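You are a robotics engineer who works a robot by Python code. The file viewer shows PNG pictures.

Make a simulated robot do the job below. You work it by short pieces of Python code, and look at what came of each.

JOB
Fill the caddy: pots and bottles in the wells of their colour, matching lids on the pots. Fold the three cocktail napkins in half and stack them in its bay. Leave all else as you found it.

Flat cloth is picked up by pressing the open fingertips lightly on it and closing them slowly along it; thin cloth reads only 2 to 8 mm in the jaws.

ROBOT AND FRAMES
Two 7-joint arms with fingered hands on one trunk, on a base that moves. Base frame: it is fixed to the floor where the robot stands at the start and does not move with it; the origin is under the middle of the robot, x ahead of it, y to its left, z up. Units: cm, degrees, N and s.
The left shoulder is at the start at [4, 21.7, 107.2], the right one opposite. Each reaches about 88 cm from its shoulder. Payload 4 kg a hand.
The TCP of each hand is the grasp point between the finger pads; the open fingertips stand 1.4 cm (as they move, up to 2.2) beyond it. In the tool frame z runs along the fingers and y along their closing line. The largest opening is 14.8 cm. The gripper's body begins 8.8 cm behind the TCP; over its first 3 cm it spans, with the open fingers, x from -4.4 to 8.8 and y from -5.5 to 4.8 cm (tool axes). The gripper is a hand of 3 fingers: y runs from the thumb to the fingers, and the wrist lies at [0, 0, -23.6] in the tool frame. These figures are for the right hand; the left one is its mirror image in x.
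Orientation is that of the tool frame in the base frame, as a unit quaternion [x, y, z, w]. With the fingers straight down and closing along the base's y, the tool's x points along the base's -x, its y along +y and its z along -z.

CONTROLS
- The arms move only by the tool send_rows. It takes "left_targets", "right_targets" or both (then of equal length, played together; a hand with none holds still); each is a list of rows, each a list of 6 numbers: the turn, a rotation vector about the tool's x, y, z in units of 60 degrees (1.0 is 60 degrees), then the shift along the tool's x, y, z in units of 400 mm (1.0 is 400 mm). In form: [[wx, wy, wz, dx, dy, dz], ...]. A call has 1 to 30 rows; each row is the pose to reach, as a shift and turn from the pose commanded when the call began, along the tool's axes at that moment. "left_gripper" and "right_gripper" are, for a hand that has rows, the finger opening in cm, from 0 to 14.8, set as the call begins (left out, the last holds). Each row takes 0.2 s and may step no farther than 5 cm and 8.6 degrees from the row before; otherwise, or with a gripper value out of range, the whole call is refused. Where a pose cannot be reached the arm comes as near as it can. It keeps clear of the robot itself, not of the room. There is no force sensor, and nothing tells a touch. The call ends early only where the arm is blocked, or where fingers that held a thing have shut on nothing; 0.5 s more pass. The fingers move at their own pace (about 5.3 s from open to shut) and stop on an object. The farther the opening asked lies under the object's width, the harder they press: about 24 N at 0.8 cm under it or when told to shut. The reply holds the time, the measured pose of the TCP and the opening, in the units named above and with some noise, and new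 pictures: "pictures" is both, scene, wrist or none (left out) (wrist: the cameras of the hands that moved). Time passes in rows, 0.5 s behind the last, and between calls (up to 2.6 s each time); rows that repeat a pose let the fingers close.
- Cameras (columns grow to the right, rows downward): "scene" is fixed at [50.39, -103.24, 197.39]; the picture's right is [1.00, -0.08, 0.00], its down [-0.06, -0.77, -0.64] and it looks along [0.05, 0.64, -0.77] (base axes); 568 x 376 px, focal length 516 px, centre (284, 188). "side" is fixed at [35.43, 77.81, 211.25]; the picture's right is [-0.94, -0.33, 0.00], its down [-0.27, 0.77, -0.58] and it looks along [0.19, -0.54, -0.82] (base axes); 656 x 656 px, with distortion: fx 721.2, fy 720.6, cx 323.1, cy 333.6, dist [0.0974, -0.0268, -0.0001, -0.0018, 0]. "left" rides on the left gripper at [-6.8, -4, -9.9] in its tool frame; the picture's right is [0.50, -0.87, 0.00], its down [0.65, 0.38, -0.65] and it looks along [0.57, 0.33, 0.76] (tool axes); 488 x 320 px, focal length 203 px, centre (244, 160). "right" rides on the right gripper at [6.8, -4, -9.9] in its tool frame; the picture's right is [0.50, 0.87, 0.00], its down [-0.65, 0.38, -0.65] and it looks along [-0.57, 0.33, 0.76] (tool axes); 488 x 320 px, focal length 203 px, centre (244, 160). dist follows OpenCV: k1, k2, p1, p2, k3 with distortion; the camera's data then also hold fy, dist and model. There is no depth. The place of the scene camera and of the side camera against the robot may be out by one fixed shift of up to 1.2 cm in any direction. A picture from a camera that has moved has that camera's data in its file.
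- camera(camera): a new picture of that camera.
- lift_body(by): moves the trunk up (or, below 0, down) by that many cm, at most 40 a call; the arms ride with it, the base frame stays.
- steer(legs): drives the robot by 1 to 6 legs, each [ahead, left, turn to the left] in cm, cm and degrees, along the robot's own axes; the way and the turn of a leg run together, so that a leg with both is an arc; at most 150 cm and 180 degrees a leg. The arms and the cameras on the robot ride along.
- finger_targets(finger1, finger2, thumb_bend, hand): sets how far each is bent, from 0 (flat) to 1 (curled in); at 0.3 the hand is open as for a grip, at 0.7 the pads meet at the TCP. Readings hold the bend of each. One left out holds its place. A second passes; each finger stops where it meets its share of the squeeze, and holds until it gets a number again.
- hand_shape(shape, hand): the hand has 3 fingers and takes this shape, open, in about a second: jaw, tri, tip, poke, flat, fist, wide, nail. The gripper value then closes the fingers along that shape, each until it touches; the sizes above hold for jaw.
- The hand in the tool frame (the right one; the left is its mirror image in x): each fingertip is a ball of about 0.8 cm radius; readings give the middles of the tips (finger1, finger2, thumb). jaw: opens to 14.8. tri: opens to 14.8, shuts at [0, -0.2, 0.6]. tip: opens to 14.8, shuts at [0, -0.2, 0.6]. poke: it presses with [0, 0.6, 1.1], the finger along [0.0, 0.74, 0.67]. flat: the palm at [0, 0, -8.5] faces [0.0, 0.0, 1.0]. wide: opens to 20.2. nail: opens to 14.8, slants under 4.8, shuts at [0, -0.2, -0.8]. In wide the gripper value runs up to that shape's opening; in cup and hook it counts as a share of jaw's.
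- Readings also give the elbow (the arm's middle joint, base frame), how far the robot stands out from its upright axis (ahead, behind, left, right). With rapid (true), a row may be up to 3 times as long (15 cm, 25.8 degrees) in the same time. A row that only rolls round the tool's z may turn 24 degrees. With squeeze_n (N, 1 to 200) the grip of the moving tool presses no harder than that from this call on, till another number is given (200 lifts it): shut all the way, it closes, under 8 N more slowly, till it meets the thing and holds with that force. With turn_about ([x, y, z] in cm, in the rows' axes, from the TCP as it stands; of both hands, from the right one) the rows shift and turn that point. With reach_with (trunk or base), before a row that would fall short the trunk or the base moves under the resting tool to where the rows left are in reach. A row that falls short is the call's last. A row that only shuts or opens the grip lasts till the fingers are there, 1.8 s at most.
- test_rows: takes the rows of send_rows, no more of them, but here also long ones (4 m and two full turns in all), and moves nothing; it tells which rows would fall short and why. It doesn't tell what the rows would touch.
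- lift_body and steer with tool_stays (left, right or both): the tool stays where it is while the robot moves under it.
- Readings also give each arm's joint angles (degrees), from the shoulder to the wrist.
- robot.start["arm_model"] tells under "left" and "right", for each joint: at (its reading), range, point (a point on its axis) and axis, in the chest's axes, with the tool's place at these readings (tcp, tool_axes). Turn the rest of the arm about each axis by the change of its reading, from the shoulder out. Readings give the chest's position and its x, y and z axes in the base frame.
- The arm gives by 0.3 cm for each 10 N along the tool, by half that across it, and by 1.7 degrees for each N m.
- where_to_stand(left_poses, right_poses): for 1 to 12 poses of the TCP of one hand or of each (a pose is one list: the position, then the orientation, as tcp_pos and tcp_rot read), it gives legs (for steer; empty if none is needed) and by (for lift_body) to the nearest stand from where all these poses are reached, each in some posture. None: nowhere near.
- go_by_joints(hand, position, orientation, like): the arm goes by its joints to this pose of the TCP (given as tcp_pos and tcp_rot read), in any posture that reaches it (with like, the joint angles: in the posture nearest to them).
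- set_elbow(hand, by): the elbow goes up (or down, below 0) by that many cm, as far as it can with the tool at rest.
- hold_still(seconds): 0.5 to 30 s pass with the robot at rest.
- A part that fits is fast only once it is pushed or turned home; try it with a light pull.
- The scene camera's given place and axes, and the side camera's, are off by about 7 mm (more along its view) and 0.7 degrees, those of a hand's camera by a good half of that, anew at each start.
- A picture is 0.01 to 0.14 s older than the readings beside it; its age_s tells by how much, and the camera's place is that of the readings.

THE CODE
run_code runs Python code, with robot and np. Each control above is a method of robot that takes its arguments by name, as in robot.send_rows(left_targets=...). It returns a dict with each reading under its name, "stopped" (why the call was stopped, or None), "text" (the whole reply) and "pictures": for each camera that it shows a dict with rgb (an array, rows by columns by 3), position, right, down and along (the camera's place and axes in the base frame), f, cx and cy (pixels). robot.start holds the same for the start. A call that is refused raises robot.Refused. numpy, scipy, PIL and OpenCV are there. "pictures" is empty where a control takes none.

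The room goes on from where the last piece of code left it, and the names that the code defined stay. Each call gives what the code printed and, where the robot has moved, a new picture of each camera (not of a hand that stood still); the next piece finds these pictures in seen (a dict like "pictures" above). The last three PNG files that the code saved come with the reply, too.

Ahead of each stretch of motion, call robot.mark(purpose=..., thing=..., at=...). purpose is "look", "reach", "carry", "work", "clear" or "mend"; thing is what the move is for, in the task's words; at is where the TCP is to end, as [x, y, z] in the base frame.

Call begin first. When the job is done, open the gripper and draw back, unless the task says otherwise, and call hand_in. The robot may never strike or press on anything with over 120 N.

Request:
begin()

```text
The code runs in /workdir/runs/start0.
time: 0.0
left_tcp_pos: [53.42, 5.16, 100.87]
left_tcp_rot: [-0.001, 1.0, 0.0, 0.0]
left_opening: 14.8
left_shape: jaw
left_bend: [0.3, 0.3, 0.3]
left_fingertips: [[-7.15, 4.09, 0.65], [7.15, 4.02, 0.6], [-0.01, -8.19, 0.58]]
left_joint angles: [113.1, 15.0, -96.1, 76.7, -107.6, 116.8, -67.5]
left_elbow: [37.3, 28.2, 121.1]
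right_tcp_pos: [22.61, -56.15, 102.09]
right_tcp_rot: [0.0, 1.0, 0.001, -0.001]
right_opening: 14.8
right_shape: jaw
right_bend: [0.3, 0.3, 0.3]
right_fingertips: [[7.06, 4.1, 0.52], [-7.11, 4.15, 0.55], [0.05, -8.23, 0.61]]
right_joint angles: [108.7, 13.8, 66.9, 108.4, 22.3, 125.9, -82.5]
right_elbow: [36.6, -33.0, 119.5]
trunk travel left (down, up): [-24.2, 26.4]
robot x, y, heading: [0.21, 0.37, -0.0]
stands out: [63.0, 28.0, 35.0, 65.0]
chest position: [0.48, -0.14, 107.16]
chest axes: [[1.0, 0.0, -0.0045], [0.0, 1.0, 0.0013], [0.0045, -0.0013, 1.0]]
at 0 s; pictures: scene, right, left, side
```

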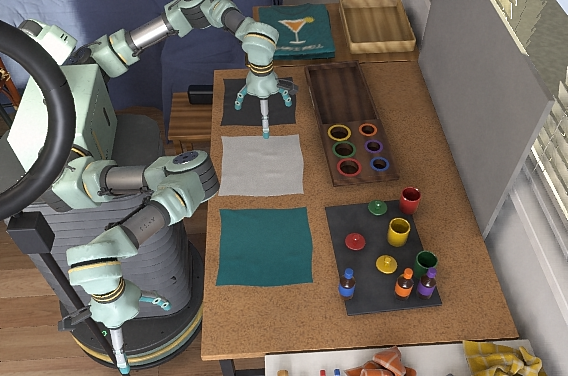

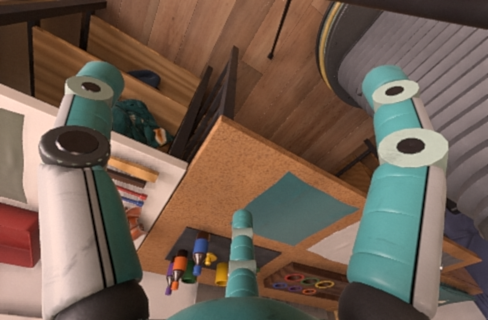

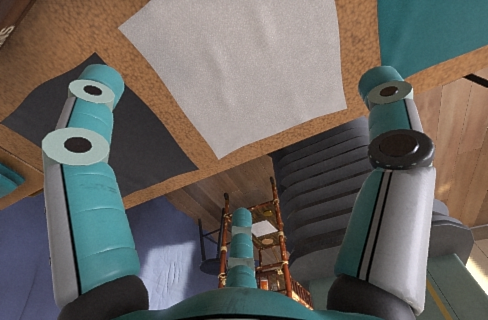

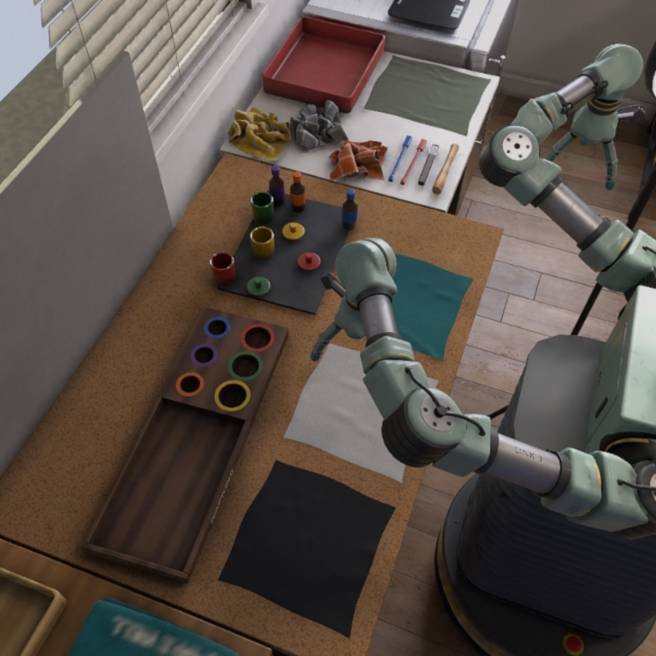

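```python
import json, os
from PIL import Image
s=robot.start
print(s.keys())
for k,v in s['pictures'].items():
    print(k,{kk:(vv if kk!='rgb' else vv.shape) for kk,vv in v.items()})
print(json.dumps(s['arm_model'],default=lambda o:o.tolist()))
print([m for m in dir(robot) if not m.startswith('_')])
print(os.listdir('.'))
def crop(rgb,box,sc,name):
    im=Image.fromarray(rgb).crop(box); im=im.resize((im.width*sc,im.height*sc),Image.BICUBIC); im.save(name)
P=s['pictures']
crop(P['scene']['rgb'],(300,170,460,330),6,'a.png')
crop(P['side']['rgb'],(195,155,375,325),6,'b.png')
crop(P['side']['rgb'],(70,290,310,600),4,'c.png')
```

```text
dict_keys(['stopped', 'text', 'time', 'left_tcp_pos', 'left_tcp_rot', 'left_opening', 'left_shape', 'left_bend', 'left_fingertips', 'left_joint angles', 'left_elbow', 'right_tcp_pos', 'right_tcp_rot', 'right_opening', 'right_shape', 'right_bend', 'right_fingertips', 'right_joint angles', 'right_elbow', 'trunk travel left (down, up)', 'robot x, y, heading', 'stands out', 'chest position', 'chest axes', 'pictures', 'arm_model'])
scene {'position': array([  50.39, -103.24,  197.39]), 'right': array([ 0.9967, -0.0818,  0.    ]), 'down': array([-0.0629, -0.7664, -0.6393]), 'along': array([ 0.0523,  0.6371, -0.769 ]), 'f': 516.5, 'cx': 284.0, 'cy': 188.0, 'age_s': 0.095, 'rgb': (376, 568, 3)}
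right {'position': array([ 15.85, -60.13, 111.98]), 'right': array([-0.4992,  0.8665,  0.0017]), 'down': array([0.6556, 0.3765, 0.6545]), 'along': array([ 0.5665,  0.3279, -0.756 ]), 'f': 202.9, 'cx': 244.0, 'cy': 160.0, 'age_s': 0.038, 'rgb': (320, 488, 3)}
left {'position': array([ 60.17,   1.24, 110.86]), 'right': array([-4.996e-01, -8.662e-01, -7.000e-04]), 'down': array([-0.6559,  0.3778,  0.6535]), 'along': array([-0.5659,  0.3269, -0.7569]), 'f': 202.9, 'cx': 244.0, 'cy': 160.0, 'age_s': 0.026, 'rgb': (320, 488, 3)}
side {'position': array([ 35.43,  77.81, 211.25]), 'right': array([-0.944, -0.33 ,  0.   ]), 'down': array([-0.2696,  0.7711, -0.5768]), 'along': array([ 0.1903, -0.5445, -0.8169]), 'f': 721.2, 'cx': 323.1, 'cy': 333.6, 'fy': 720.6, 'dist': array([ 0.0974, -0.0268, -0.0001, -0.0018,  0.    ]), 'model': 'radial', 'age_s': 0.083, 'rgb': (656, 656, 3)}
{"left": {"at": [113.13, 15.0, -96.05, 76.73, -107.56, 116.8, -67.51], "range": [[-66.0, 170.0], [-23.0, 147.0], [-147.0, 147.0], [2.0, 144.0], [-164.0, 164.0], [-164.0, 164.0], [-172.0, 172.0]], "point": [[3.52, 14.78, 0.08], [3.52, 21.79, 0.07], [13.23, 24.63, 4.27], [36.73, 28.38, 14.08], [43.35, 22.02, 16.04], [52.31, 5.48, 17.82], [52.35, 5.47, 12.32]], "axis": [[0.0, -1.0, 0.0013], [-0.397, 0.0012, 0.9178], [-0.8865, -0.2593, -0.3832], [0.3698, 0.1007, -0.9237], [-0.4742, 0.8754, -0.0944], [0.3259, 0.8019, 0.5007], [-0.0086, 0.0028, 1.0]], "slides": [false, false, false, false, false, false, false], "tcp": [52.51, 5.42, -5.74], "tool_axes": [[-1.0, -0.0014, -0.0086], [-0.0014, 1.0, -0.0028], [0.0086, -0.0028, -1.0]]}, "right": {"at": [108.7, 13.76, 66.91, 108.39, 22.31, 125.92, -82.51], "range": [[-66.0, 170.0], [-23.0, 147.0], [-147.0, 147.0], [2.0, 144.0], [-164.0, 164.0], [-164.0, 164.0], [-172.0,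 172.0]], "point": [[3.52, -14.5, 0.12], [3.52, -21.52, 0.13], [13.58, -24.12, 3.59], [36.07, -32.88, 12.56], [32.97, -41.27, 15.4], [21.51, -55.86, 18.91], [21.55, -55.87, 13.42]], "axis": [[0.0, -1.0, 0.0013], [0.3248, -0.0012, -0.9458], [0.9187, -0.2374, 0.3158], [0.2106, -0.382, -0.8998], [-0.607, -0.7726, 0.186], [0.117, -0.8592, -0.4982], [0.0078, -0.0013, -1.0]], "slides": [false, false, false, false, false, false, false], "tcp": [21.69, -55.89, -4.65], "tool_axes": [[-1.0, -0.0003, -0.0078], [-0.0002, 1.0, -0.0013], [0.0078, -0.0013, -1.0]]}}
['Refused', 'start']
['now.json', '.link', '.new', '.mark', '.shown', 'printed.txt', 'pics']
at 0 s; pictures: a.png, b.png, c.png
```

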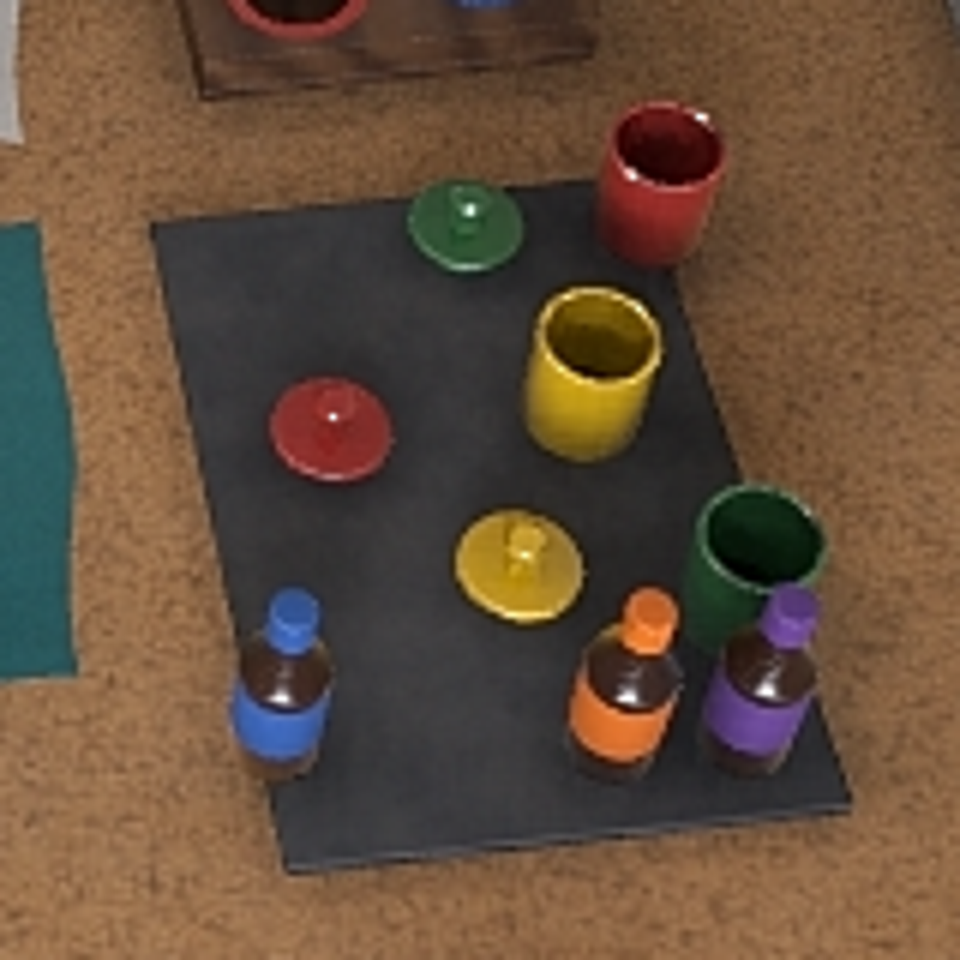

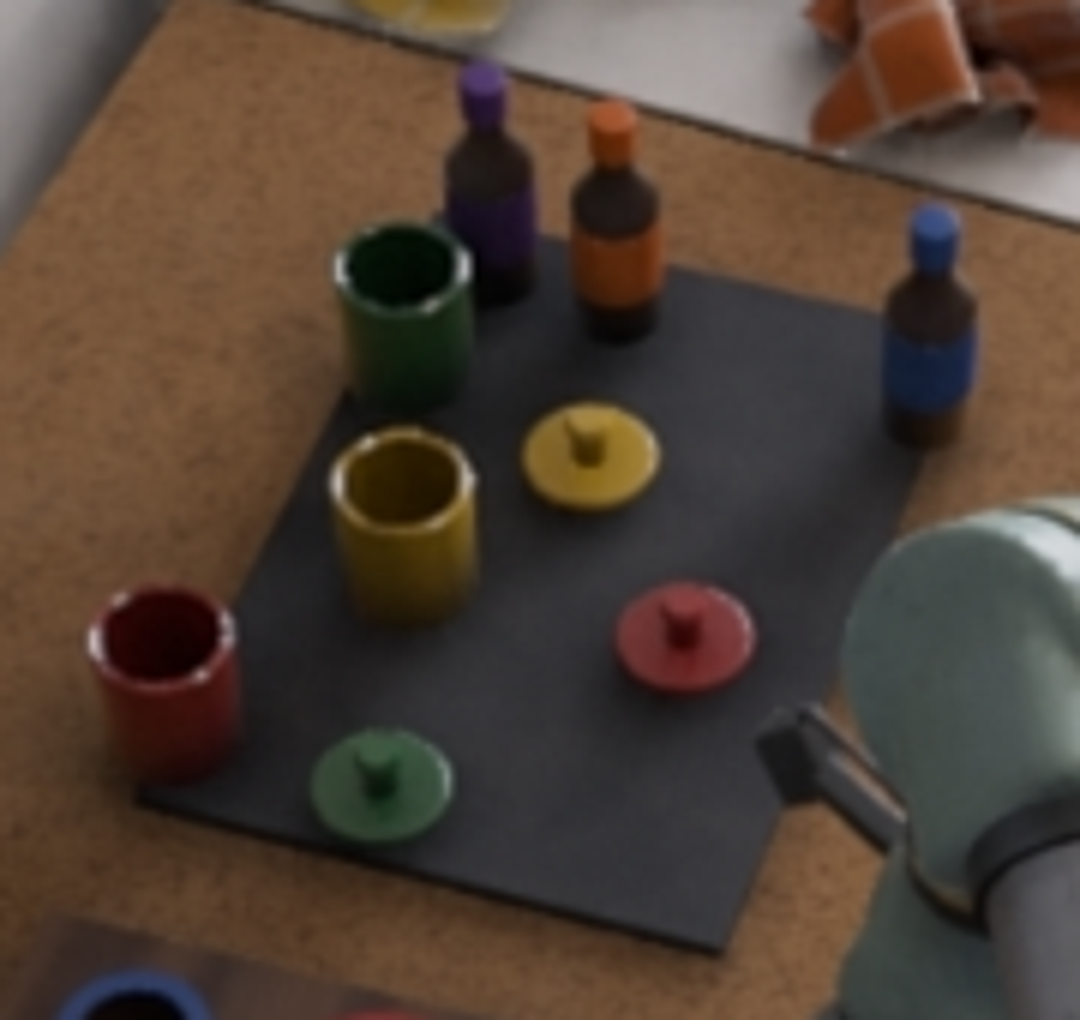

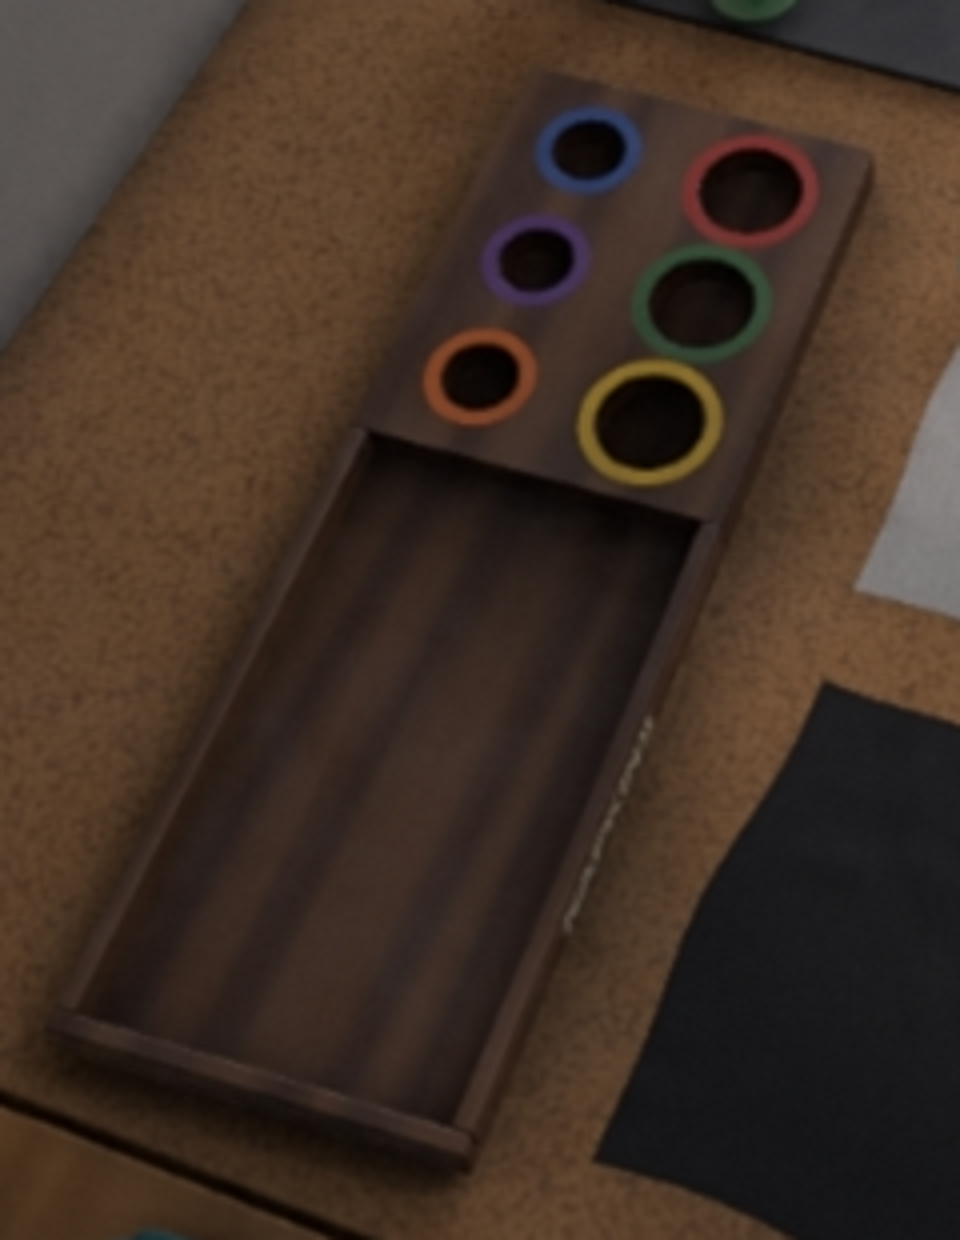

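```python
import cv2
from scipy.spatial.transform import Rotation as R
from scipy.optimize import least_squares
from PIL import ImageDraw
np.set_printoptions(precision=2,suppress=True,linewidth=160)
def avgpic(cam,n=6):
    acc=None
    for i in range(n):
        r=robot.camera(camera=cam); p=r['pictures'][cam]
        acc=p['rgb'].astype(float) if acc is None else acc+p['rgb']
    p=dict(p); p['rgb']=np.clip(acc/n+0.5,0,255).astype(np.uint8); p['frgb']=acc/n
    return p
A0={c:avgpic(c,6) for c in ['scene','side','left','right']}
def ray(c,uv):
    uv=np.asarray(uv,float)
    x=(uv[0]-c['cx'])/c['f']; y=(uv[1]-c['cy'])/c.get('fy',c['f'])
    if 'dist' in c:
        pt=cv2.undistortPoints(np.array([[[x,y]]]),np.eye(3),np.array(c['dist'],float))[0,0]; x,y=pt
    d=np.array(c['along'])+x*np.array(c['right'])+y*np.array(c['down'])
    return np.array(c['position'],float),d/np.linalg.norm(d)
def proj(c,p):
    p=np.asarray(p,float); v=p-np.array(c['position'])
    z=v@np.array(c['along']); x=v@np.array(c['right'])/z; y=v@np.array(c['down'])/z
    if 'dist' in c:
        k1,k2,p1,p2,k3=c['dist']; r2=x*x+y*y; g=1+k1*r2+k2*r2**2+k3*r2**3
        x,y=x*g+2*p1*x*y+p2*(r2+2*x*x),y*g+p1*(r2+2*y*y)+2*p2*x*y
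    return np.stack([c['cx']+c['f']*x,c['cy']+c.get('fy',c['f'])*y],-1)
def onz(c,uv,z):
    o,d=ray(c,uv); return o+d*(z-o[2])/d[2]
def tri(obs):
    M=np.zeros((3,3)); b=np.zeros(3)
    for c,uv in obs:
        o,d=ray(c,uv); Q=np.eye(3)-np.outer(d,d); M+=Q; b+=Q@o
    p=np.linalg.solve(M,b)
    return p,[np.round(proj(c,p)-uv,1) for c,uv in obs]
def view(c,box,sc,name,gamma=1.0,grid=10,pts=None,lines=None):
    rgb=c['rgb'] if isinstance(c,dict) else c
    a=(255*(rgb/255.)**gamma).astype(np.uint8)
    im=Image.fromarray(a).crop(box); im=im.resize((im.width*sc,im.height*sc),Image.BICUBIC)
    d=ImageDraw.Draw(im)
    if grid:
        for u in range((box[0]+grid-1)//grid*grid,box[2],grid):
            d.line([((u-box[0])*sc,0),((u-box[0])*sc,6)],fill=(255,255,0)); d.text(((u-box[0])*sc+1,6),str(u),fill=(255,255,0))
        for v in range((box[1]+grid-1)//grid*grid,box[3],grid):
            d.line([(0,(v-box[1])*sc),(6,(v-box[1])*sc)],fill=(255,255,0)); d.text((8,(v-box[1])*sc-4),str(v),fill=(255,255,0))
    if pts is not None:
        for u,v in pts:
            x,y=(u-box[0])*sc,(v-box[1])*sc; d.ellipse([x-2,y-2,x+2,y+2],outline=(0,255,255))
    if lines is not None:
        for L in lines:
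            d.line([((u-box[0])*sc,(v-box[1])*sc) for u,v in L],fill=(0,255,255))
    im.save(name)
view(A0['scene'],(195,50,425,210),5,'a.png',0.8)
view(A0['scene'],(195,180,465,370),4,'b.png',0.8)
view(A0['side'],(200,200,520,656),3,'c.png',0.7,grid=20)
```

```text
at 0 s; pictures: a.png, b.png, c.png
```

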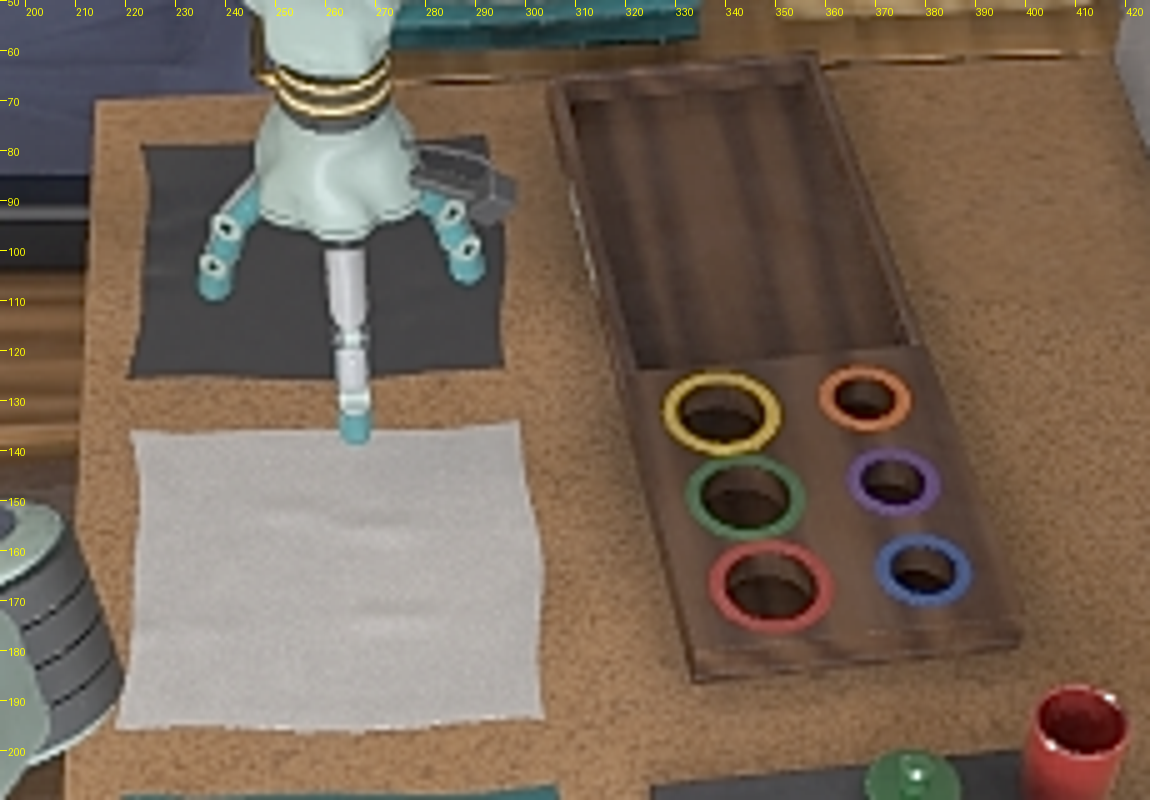

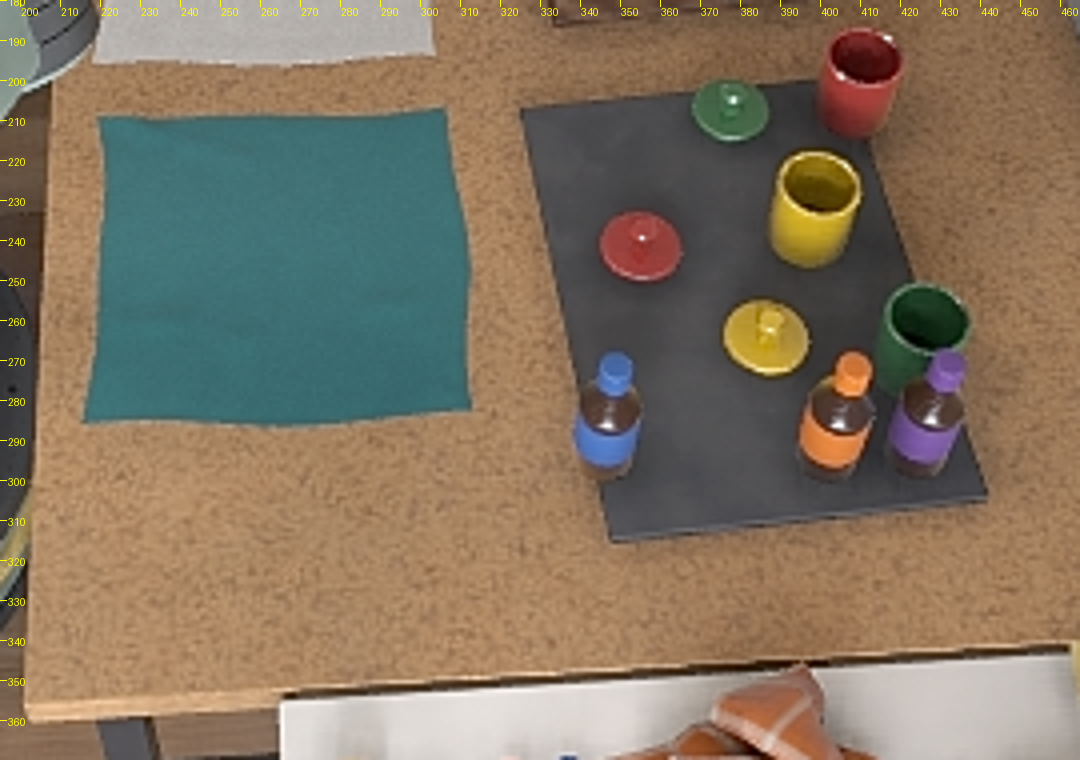

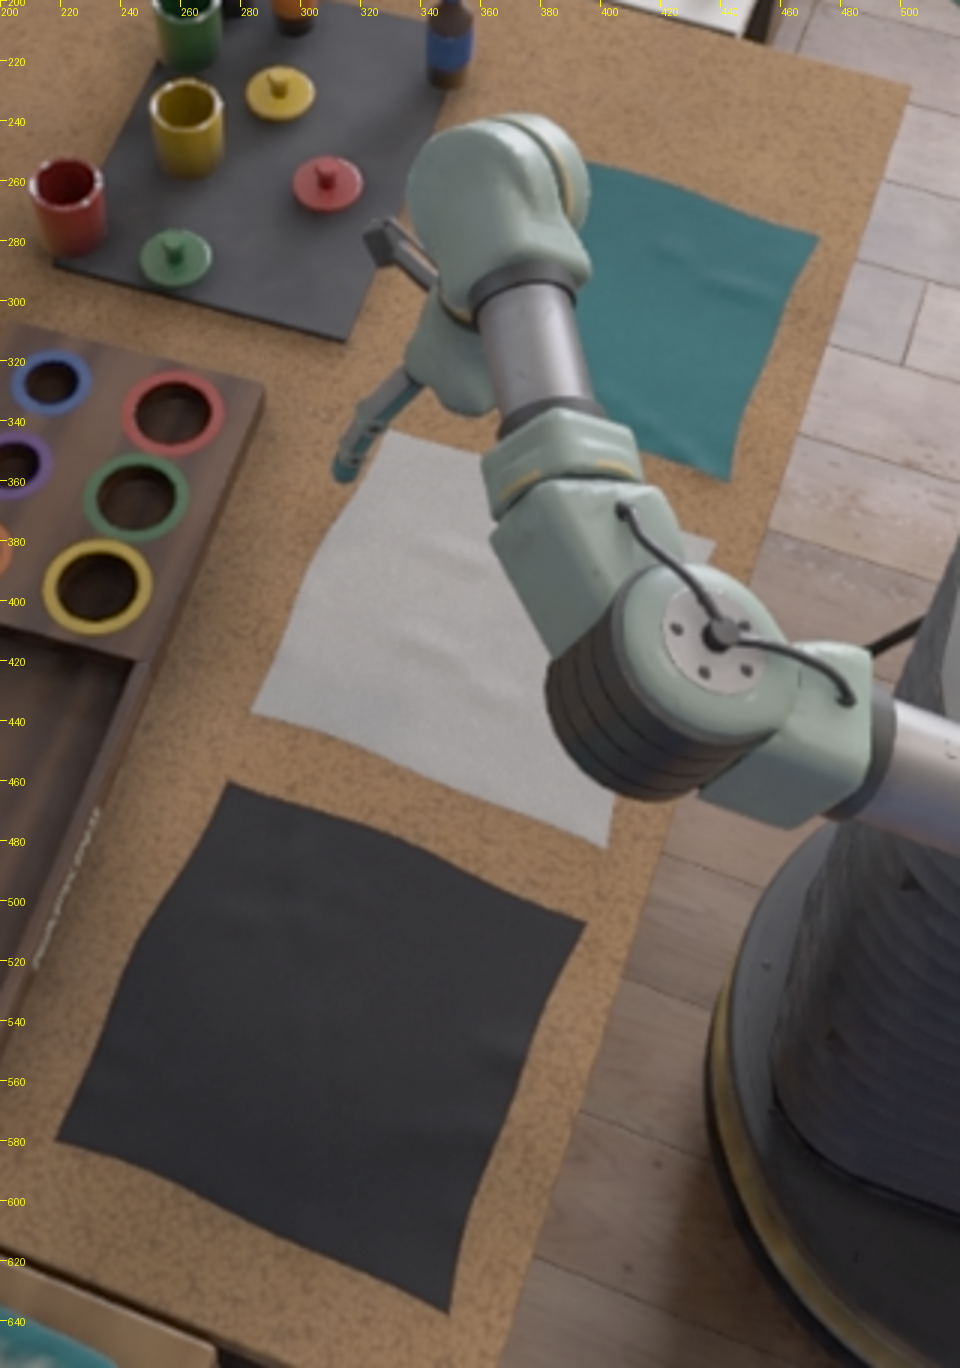

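```python
view(A0['left'],(0,0,488,320),3,'a.png',0.8,grid=20)
view(A0['right'],(120,100,488,320),4,'b.png',0.8,grid=20)
def fingers_world(r,h):
    Rm=R.from_quat(r[h+'_tcp_rot']); return np.array(r[h+'_tcp_pos'])+Rm.apply(np.array(r[h+'_fingertips']))
for h in ['left','right']:
    F=fingers_world(s,h); print(h,F)
    for c in ['scene','side',h]: print(c,proj(A0[c],F))
im=Image.new('RGB',(1400,1200))
view(A0['scene'],(100,285,190,376),6,'t.png',0.8,pts=proj(A0['scene'],fingers_world(s,'right'))); im.paste(Image.open('t.png'),(0,0))
view(A0['side'],(530,90,656,200),6,'t.png',0.8,pts=proj(A0['side'],fingers_world(s,'right'))); im.paste(Image.open('t.png'),(600,0))
view(A0['scene'],(225,80,305,150),7,'t.png',0.8,pts=proj(A0['scene'],fingers_world(s,'left'))); im.paste(Image.open('t.png'),(0,680))
view(A0['side'],(295,310,360,375),7,'t.png',0.8,pts=proj(A0['side'],fingers_world(s,'left'))); im.paste(Image.open('t.png'),(600,680))
im.save('c.png'); os.remove('t.png')
```

```text
left [[ 60.56   9.26 100.22]
 [ 46.26   9.17 100.27]
 [ 53.45  -3.03 100.29]]
scene [[287.29 101.03]
 [236.94 103.85]
 [264.82 132.44]]
side [[317.1  357.54]
 [392.04 378.85]
 [373.61 316.94]]
left [[105.45  78.9 ]
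 [245.   217.06]
 [381.71  79.88]]
right [[ 15.55 -52.05 101.59]
 [ 29.72 -52.   101.53]
 [ 22.56 -64.38 101.46]]
scene [[ 91.59 307.67]
 [162.36 302.36]
 [119.49 365.15]]
side [[611.54 186.02]
 [544.02 172.02]
 [585.95 142.91]]
right [[384.11  82.36]
 [245.15 218.57]
 [105.93  79.99]]
at 0 s; pictures: a.png, b.png, c.png
```

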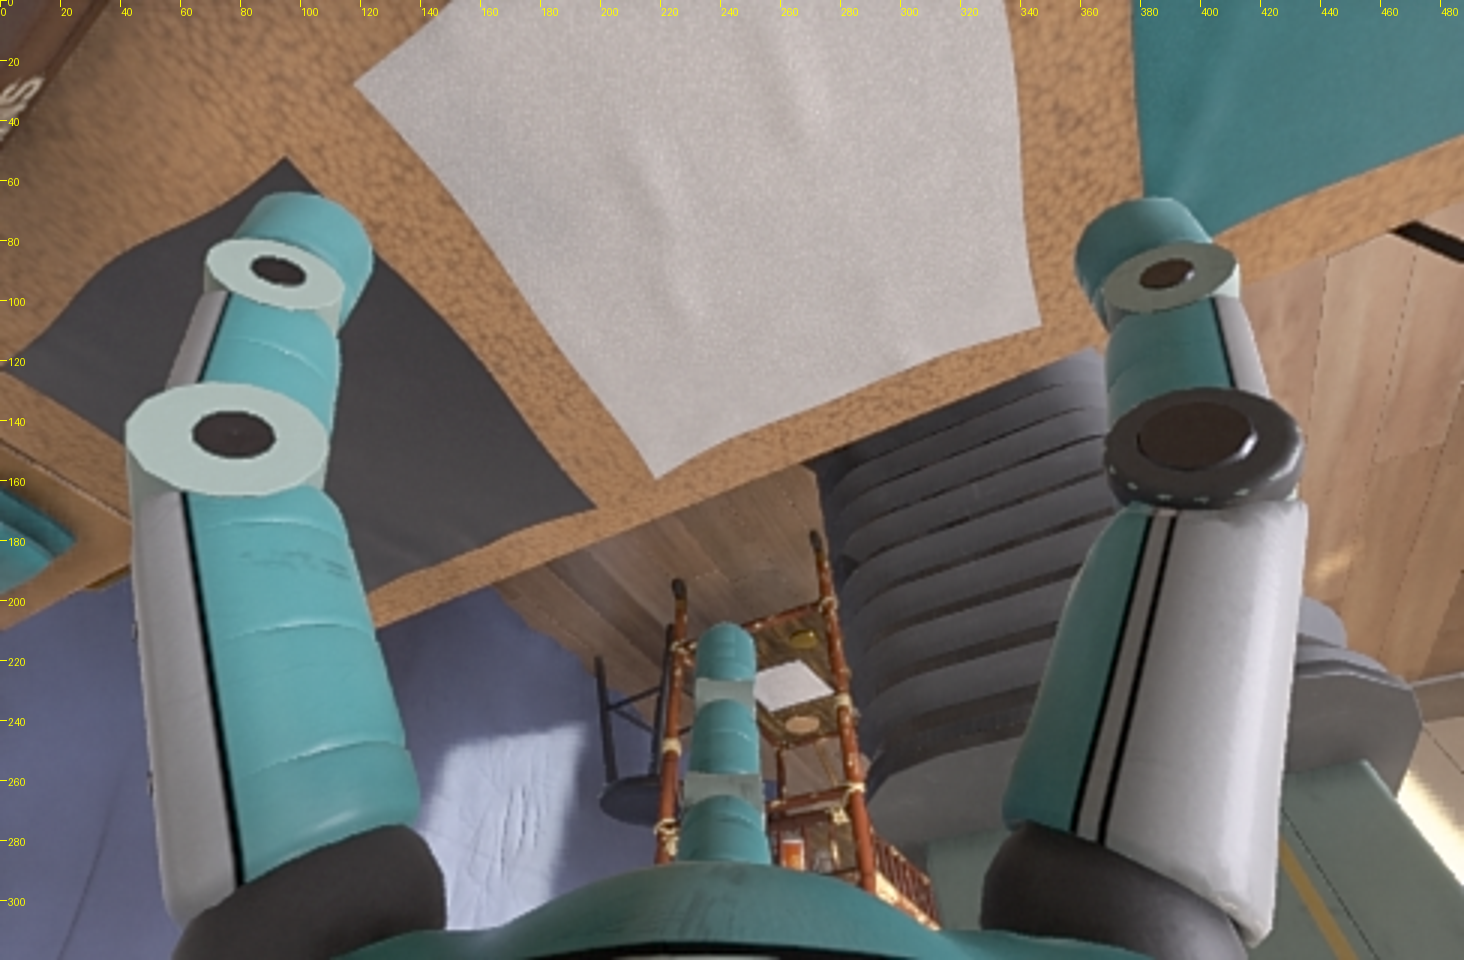

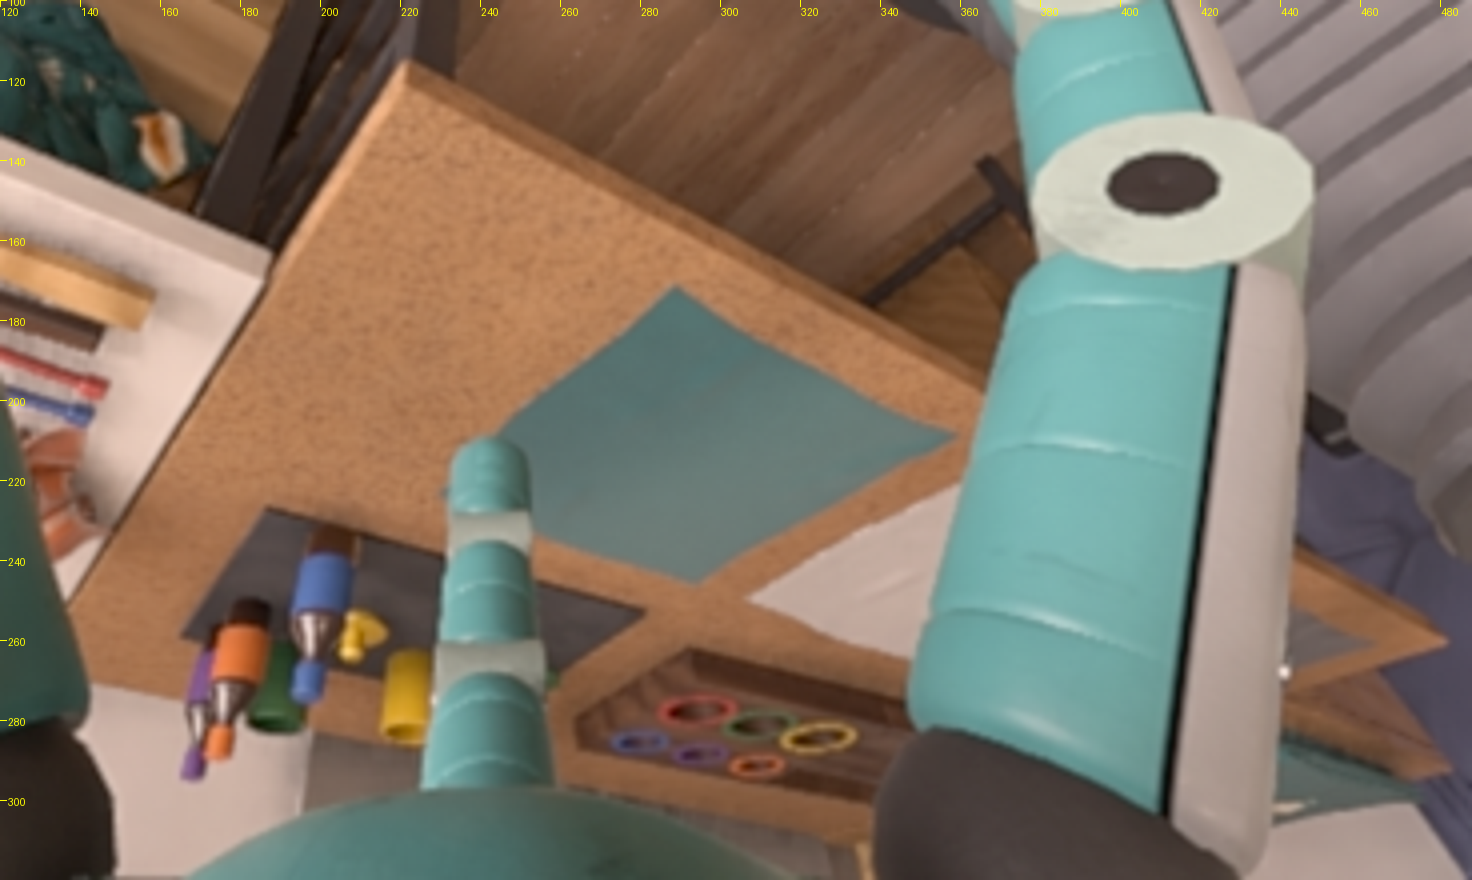

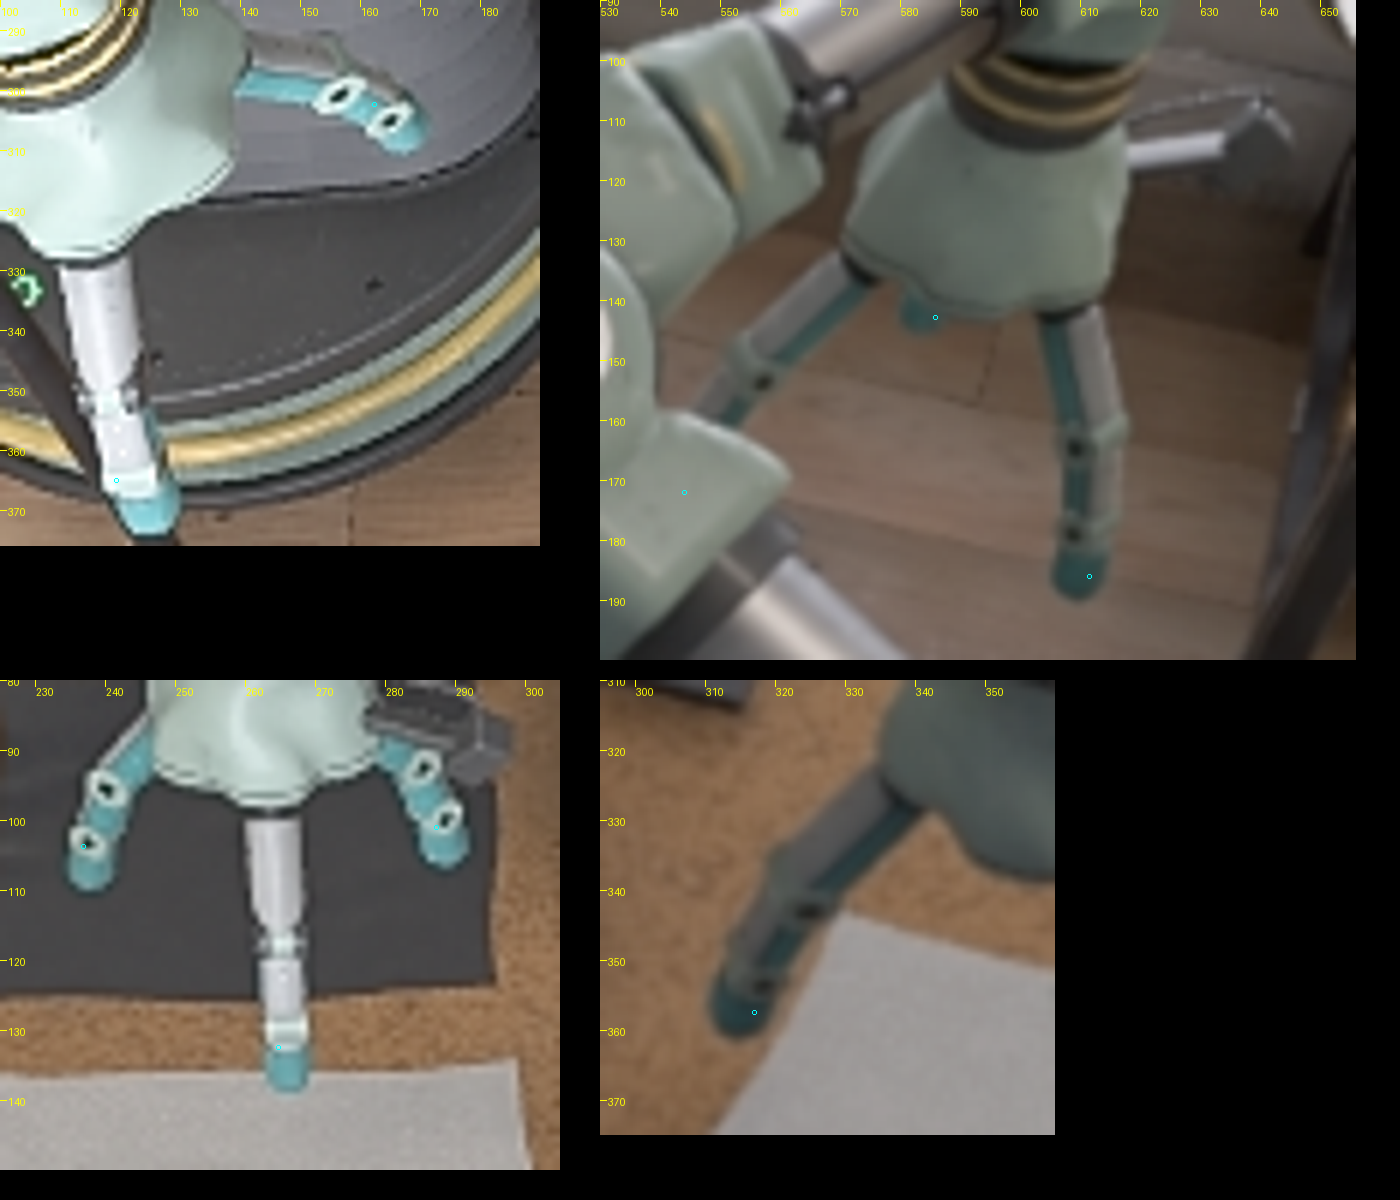

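```python
OBS=[] # (camera name, base cam dict, point name, uv, sigma)
def add(cn,c,d,sg=0.5):
    for k,uv in d.items(): OBS.append((cn,c,k,np.array(uv,float),sg))
add('scene',A0['scene'],dict(kNL=(223,79),kFL=(292.2,77),kNR=(220.8,125.6),kFR=(295.8,123.2),wNL=(221.2,136),wFL=(298.8,134.2),wNR=(218.2,195.6),wFR=(303.8,193.6),
 tNL=(219.5,209),tFL=(306.25,207),tNR=(215.75,285.5),tFR=(313,282.25),TNR=(201.5,356.75),mNL=(325.25,207.25),mNR=(347.75,314.5),mFR=(441.75,303.5),
 Wy=(339.4,132.4),Wg=(344,149.2),Wr=(349,167.2),Wo=(367.8,129.6),Wp=(373.8,146.4),Wb=(379.6,164)),0.4)
add('side',A0['side'],dict(kFR=(276,460),kNR=(395.7,507.7),kFL=(218,580),kNL=(349.7,638),wFR=(329,343.3),wNR=(438.7,380.7),wFL=(283.7,437),wNL=(402.3,483),
 tNR=(473.3,279),tNL=(443.3,360.7),TNR=(503.7,229),mNL=(315.3,313.3),Wb=(217,327.5),Wr=(257.75,337.75),Wp=(204,355),Wg=(245.5,365.75),Wo=(190,384),Wy=(232.5,395.5)),0.5)
add('left',A0['left'],dict(wFL=(118,28),wNL=(218.7,159.7),wNR=(347,108.3),kFR=(95,52),kNR=(199,169.7)),0.6)
add('right',A0['right'],dict(tNR=(289,171.5),tNL=(359.5,208.75),tFL=(294.25,245.75),tFR=(230,223),wFR=(306.75,249.5),mNR=(186.75,226.75),mNL=(282,252.5),mFR=(165,259),
 Wr=(294.5,277.5),Wg=(310.5,281),Wy=(324.75,284.25),Wb=(280,285.25),Wp=(295,288.25),Wo=(309,291.25)),0.6)
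FL=fingers_world(s,'left'); FR=fingers_world(s,'right')
KNOWN={'L1':FL[0],'L2':FL[1],'L3':FL[2],'R1':FR[0],'R2':FR[1],'R3':FR[2]}
add('scene',A0['scene'],dict(L1=(288.6,103.7),L2=(238,107.1),L3=(266.3,135.9),R3=(125.3,370.2),R2=(167.3,306.7)),0.7)
add('side',A0['side'],dict(L1=(315.1,357),R1=(609.8,186.3),R3=(583.7,142)),0.8)
CN=['scene','side','left','right']
CORR={c:np.zeros(6) for c in CN}
def cc(cn,c,corr=None):
    x=CORR[cn] if corr is None else corr
    B=np.stack([c['right'],c['down'],c['along']],1).astype(float)
    U,_,Vt=np.linalg.svd(B); B=U@Vt
    B2=B@R.from_rotvec(np.radians(x[3:])).as_matrix()
    d=dict(c); d['position']=np.array(c['position'])+B@x[:3]; d['right'],d['down'],d['along']=B2.T
    return d
PLANES={'table':['kNL','kFL','kNR','kFR','wNL','wFL','wNR','wFR','tNL','tFL','tNR','tFR'],'ring':['Wy','Wg','Wr','Wo','Wp','Wb']}
def bundle(verbose=True):
    global PT,ZP
    names=sorted({o[2] for o in OBS}-set(KNOWN))
    names=[n for n in names if sum(o[2]==n for o in OBS)>=2]
    p0=np.array([tri([(cc(o[0],o[1]),o[3]) for o in OBS if o[2]==n])[0] for n in names])
    pl=list(PLANES)
    z0=[np.mean([p0[names.index(n)][2] for n in PLANES[k] if n in names]) for k in pl]
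    ob=[o for o in OBS if o[2] in names or o[2] in KNOWN]
    def res(x,det=False):
        C={c:x[6*i:6*i+6] for i,c in enumerate(CN)}; Pp=dict(zip(names,x[24:24+3*len(names)].reshape(-1,3))); Pp.update(KNOWN); zz=x[24+3*len(names):]
        cache={}; r=[]
        for cn,c,k,uv,sg in ob:
            if id(c) not in cache: cache[id(c)]=cc(cn,c,C[cn])
            r.append((proj(cache[id(c)],Pp[k])-uv)/sg)
        if det: return r
        r=list(np.concatenate(r))
        for c in CN:
            sp,sr=((0.8,0.5) if c in('scene','side') else (0.25,0.3))
            r+=list(C[c][:3]/sp)+list(C[c][3:]/sr)
        for k,z in zip(pl,zz):
            r+=[(Pp[n][2]-z)/0.08 for n in PLANES[k] if n in Pp]
        return np.array(r)
    x0=np.concatenate([CORR[c] for c in CN]+[p0.ravel(),z0])
    so=least_squares(res,x0,loss='soft_l1',f_scale=1.5); x=so.x
    for i,c in enumerate(CN): CORR[c]=x[6*i:6*i+6]
    PT=dict(zip(names,x[24:24+3*len(names)].reshape(-1,3))); ZP=dict(zip(pl,x[24+3*len(names):]))
    cov=np.linalg.inv(so.jac.T@so.jac); sd=np.sqrt(np.diag(cov))
    if verbose:
        for c in CN: print(c,CORR[c])
        for i,n in enumerate(names): print(n,PT[n],sd[24+3*i:27+3*i])
        print(ZP,'rms',np.sqrt(np.mean(so.fun**2)))
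        for o,r in zip(ob,res(x,True)):
            if np.abs(r).max()>2: print('big',o[0],o[2],r*o[4])
bundle()
```

```text
scene [-0.58 -0.15 -0.26  0.24 -0.02  0.72]
side [-0.17  0.02  0.3  -0.03  0.22  0.03]
left [ 0.14  0.05 -0.25 -0.07  0.13 -0.01]
right [ 0.18  0.1  -0.07 -0.08  0.22 -0.55]
TNR [ 33.92 -54.2   79.89] [0.11 0.13 0.21]
Wb [86.97 -1.29 83.55] [0.15 0.17 0.18]
Wg [77.35  5.84 83.56] [0.14 0.17 0.17]
Wo [86.35 13.64 83.56] [0.15 0.18 0.18]
Wp [86.68  6.15 83.54] [0.15 0.18 0.18]
Wr [77.63 -1.66 83.55] [0.14 0.16 0.17]
Wy [77.1  13.3  83.55] [0.14 0.17 0.17]
kFL [65.55 46.98 80.19] [0.16 0.21 0.16]
kFR [64.29 22.32 80.23] [0.13 0.16 0.15]
kNL [40.59 48.44 80.18] [0.17 0.19 0.16]
kNR [39.4  23.91 80.18] [0.14 0.16 0.15]
mFR [ 93.23 -46.72  80.97] [0.25 0.21 0.35]
mNL [ 68.85 -13.86  80.73] [0.13 0.15 0.19]
mNR [ 69.63 -47.31  80.69] [0.18 0.18 0.3 ]
tFL [ 63.52 -12.77  80.19] [0.15 0.18 0.16]
tFR [ 62.34 -37.29  80.19] [0.15 0.14 0.16]
tNL [ 38.68 -11.25  80.24] [0.11 0.14 0.15]
tNR [ 37.45 -35.85  80.22] [0.11 0.12 0.15]
wFL [64.61 17.17 80.23] [0.13 0.15 0.15]
wFR [63.42 -7.58 80.17] [0.13 0.15 0.15]
wNL [39.54 18.77 80.21] [0.13 0.15 0.15]
wNR [38.34 -6.03 80.21] [0.12 0.13 0.15]
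{'table': np.float64(80.20336066871923), 'ring': np.float64(83.55414877408504)} rms 0.38661693935462715
at 0 s; pictures: none, as the robot has not moved
```

```python
SC=cc('scene',A0['scene']); SD=cc('side',A0['side'])
view(SC,(335,180,445,310),10,'a.png',0.7,grid=5)
view(SD,(205,160,365,305),8,'b.png',0.6,grid=5)
view(SD,(75,300,300,595),4,'c.png',0.55,grid=10)
```

```text
at 0 s; pictures: a.png, b.png, c.png
```

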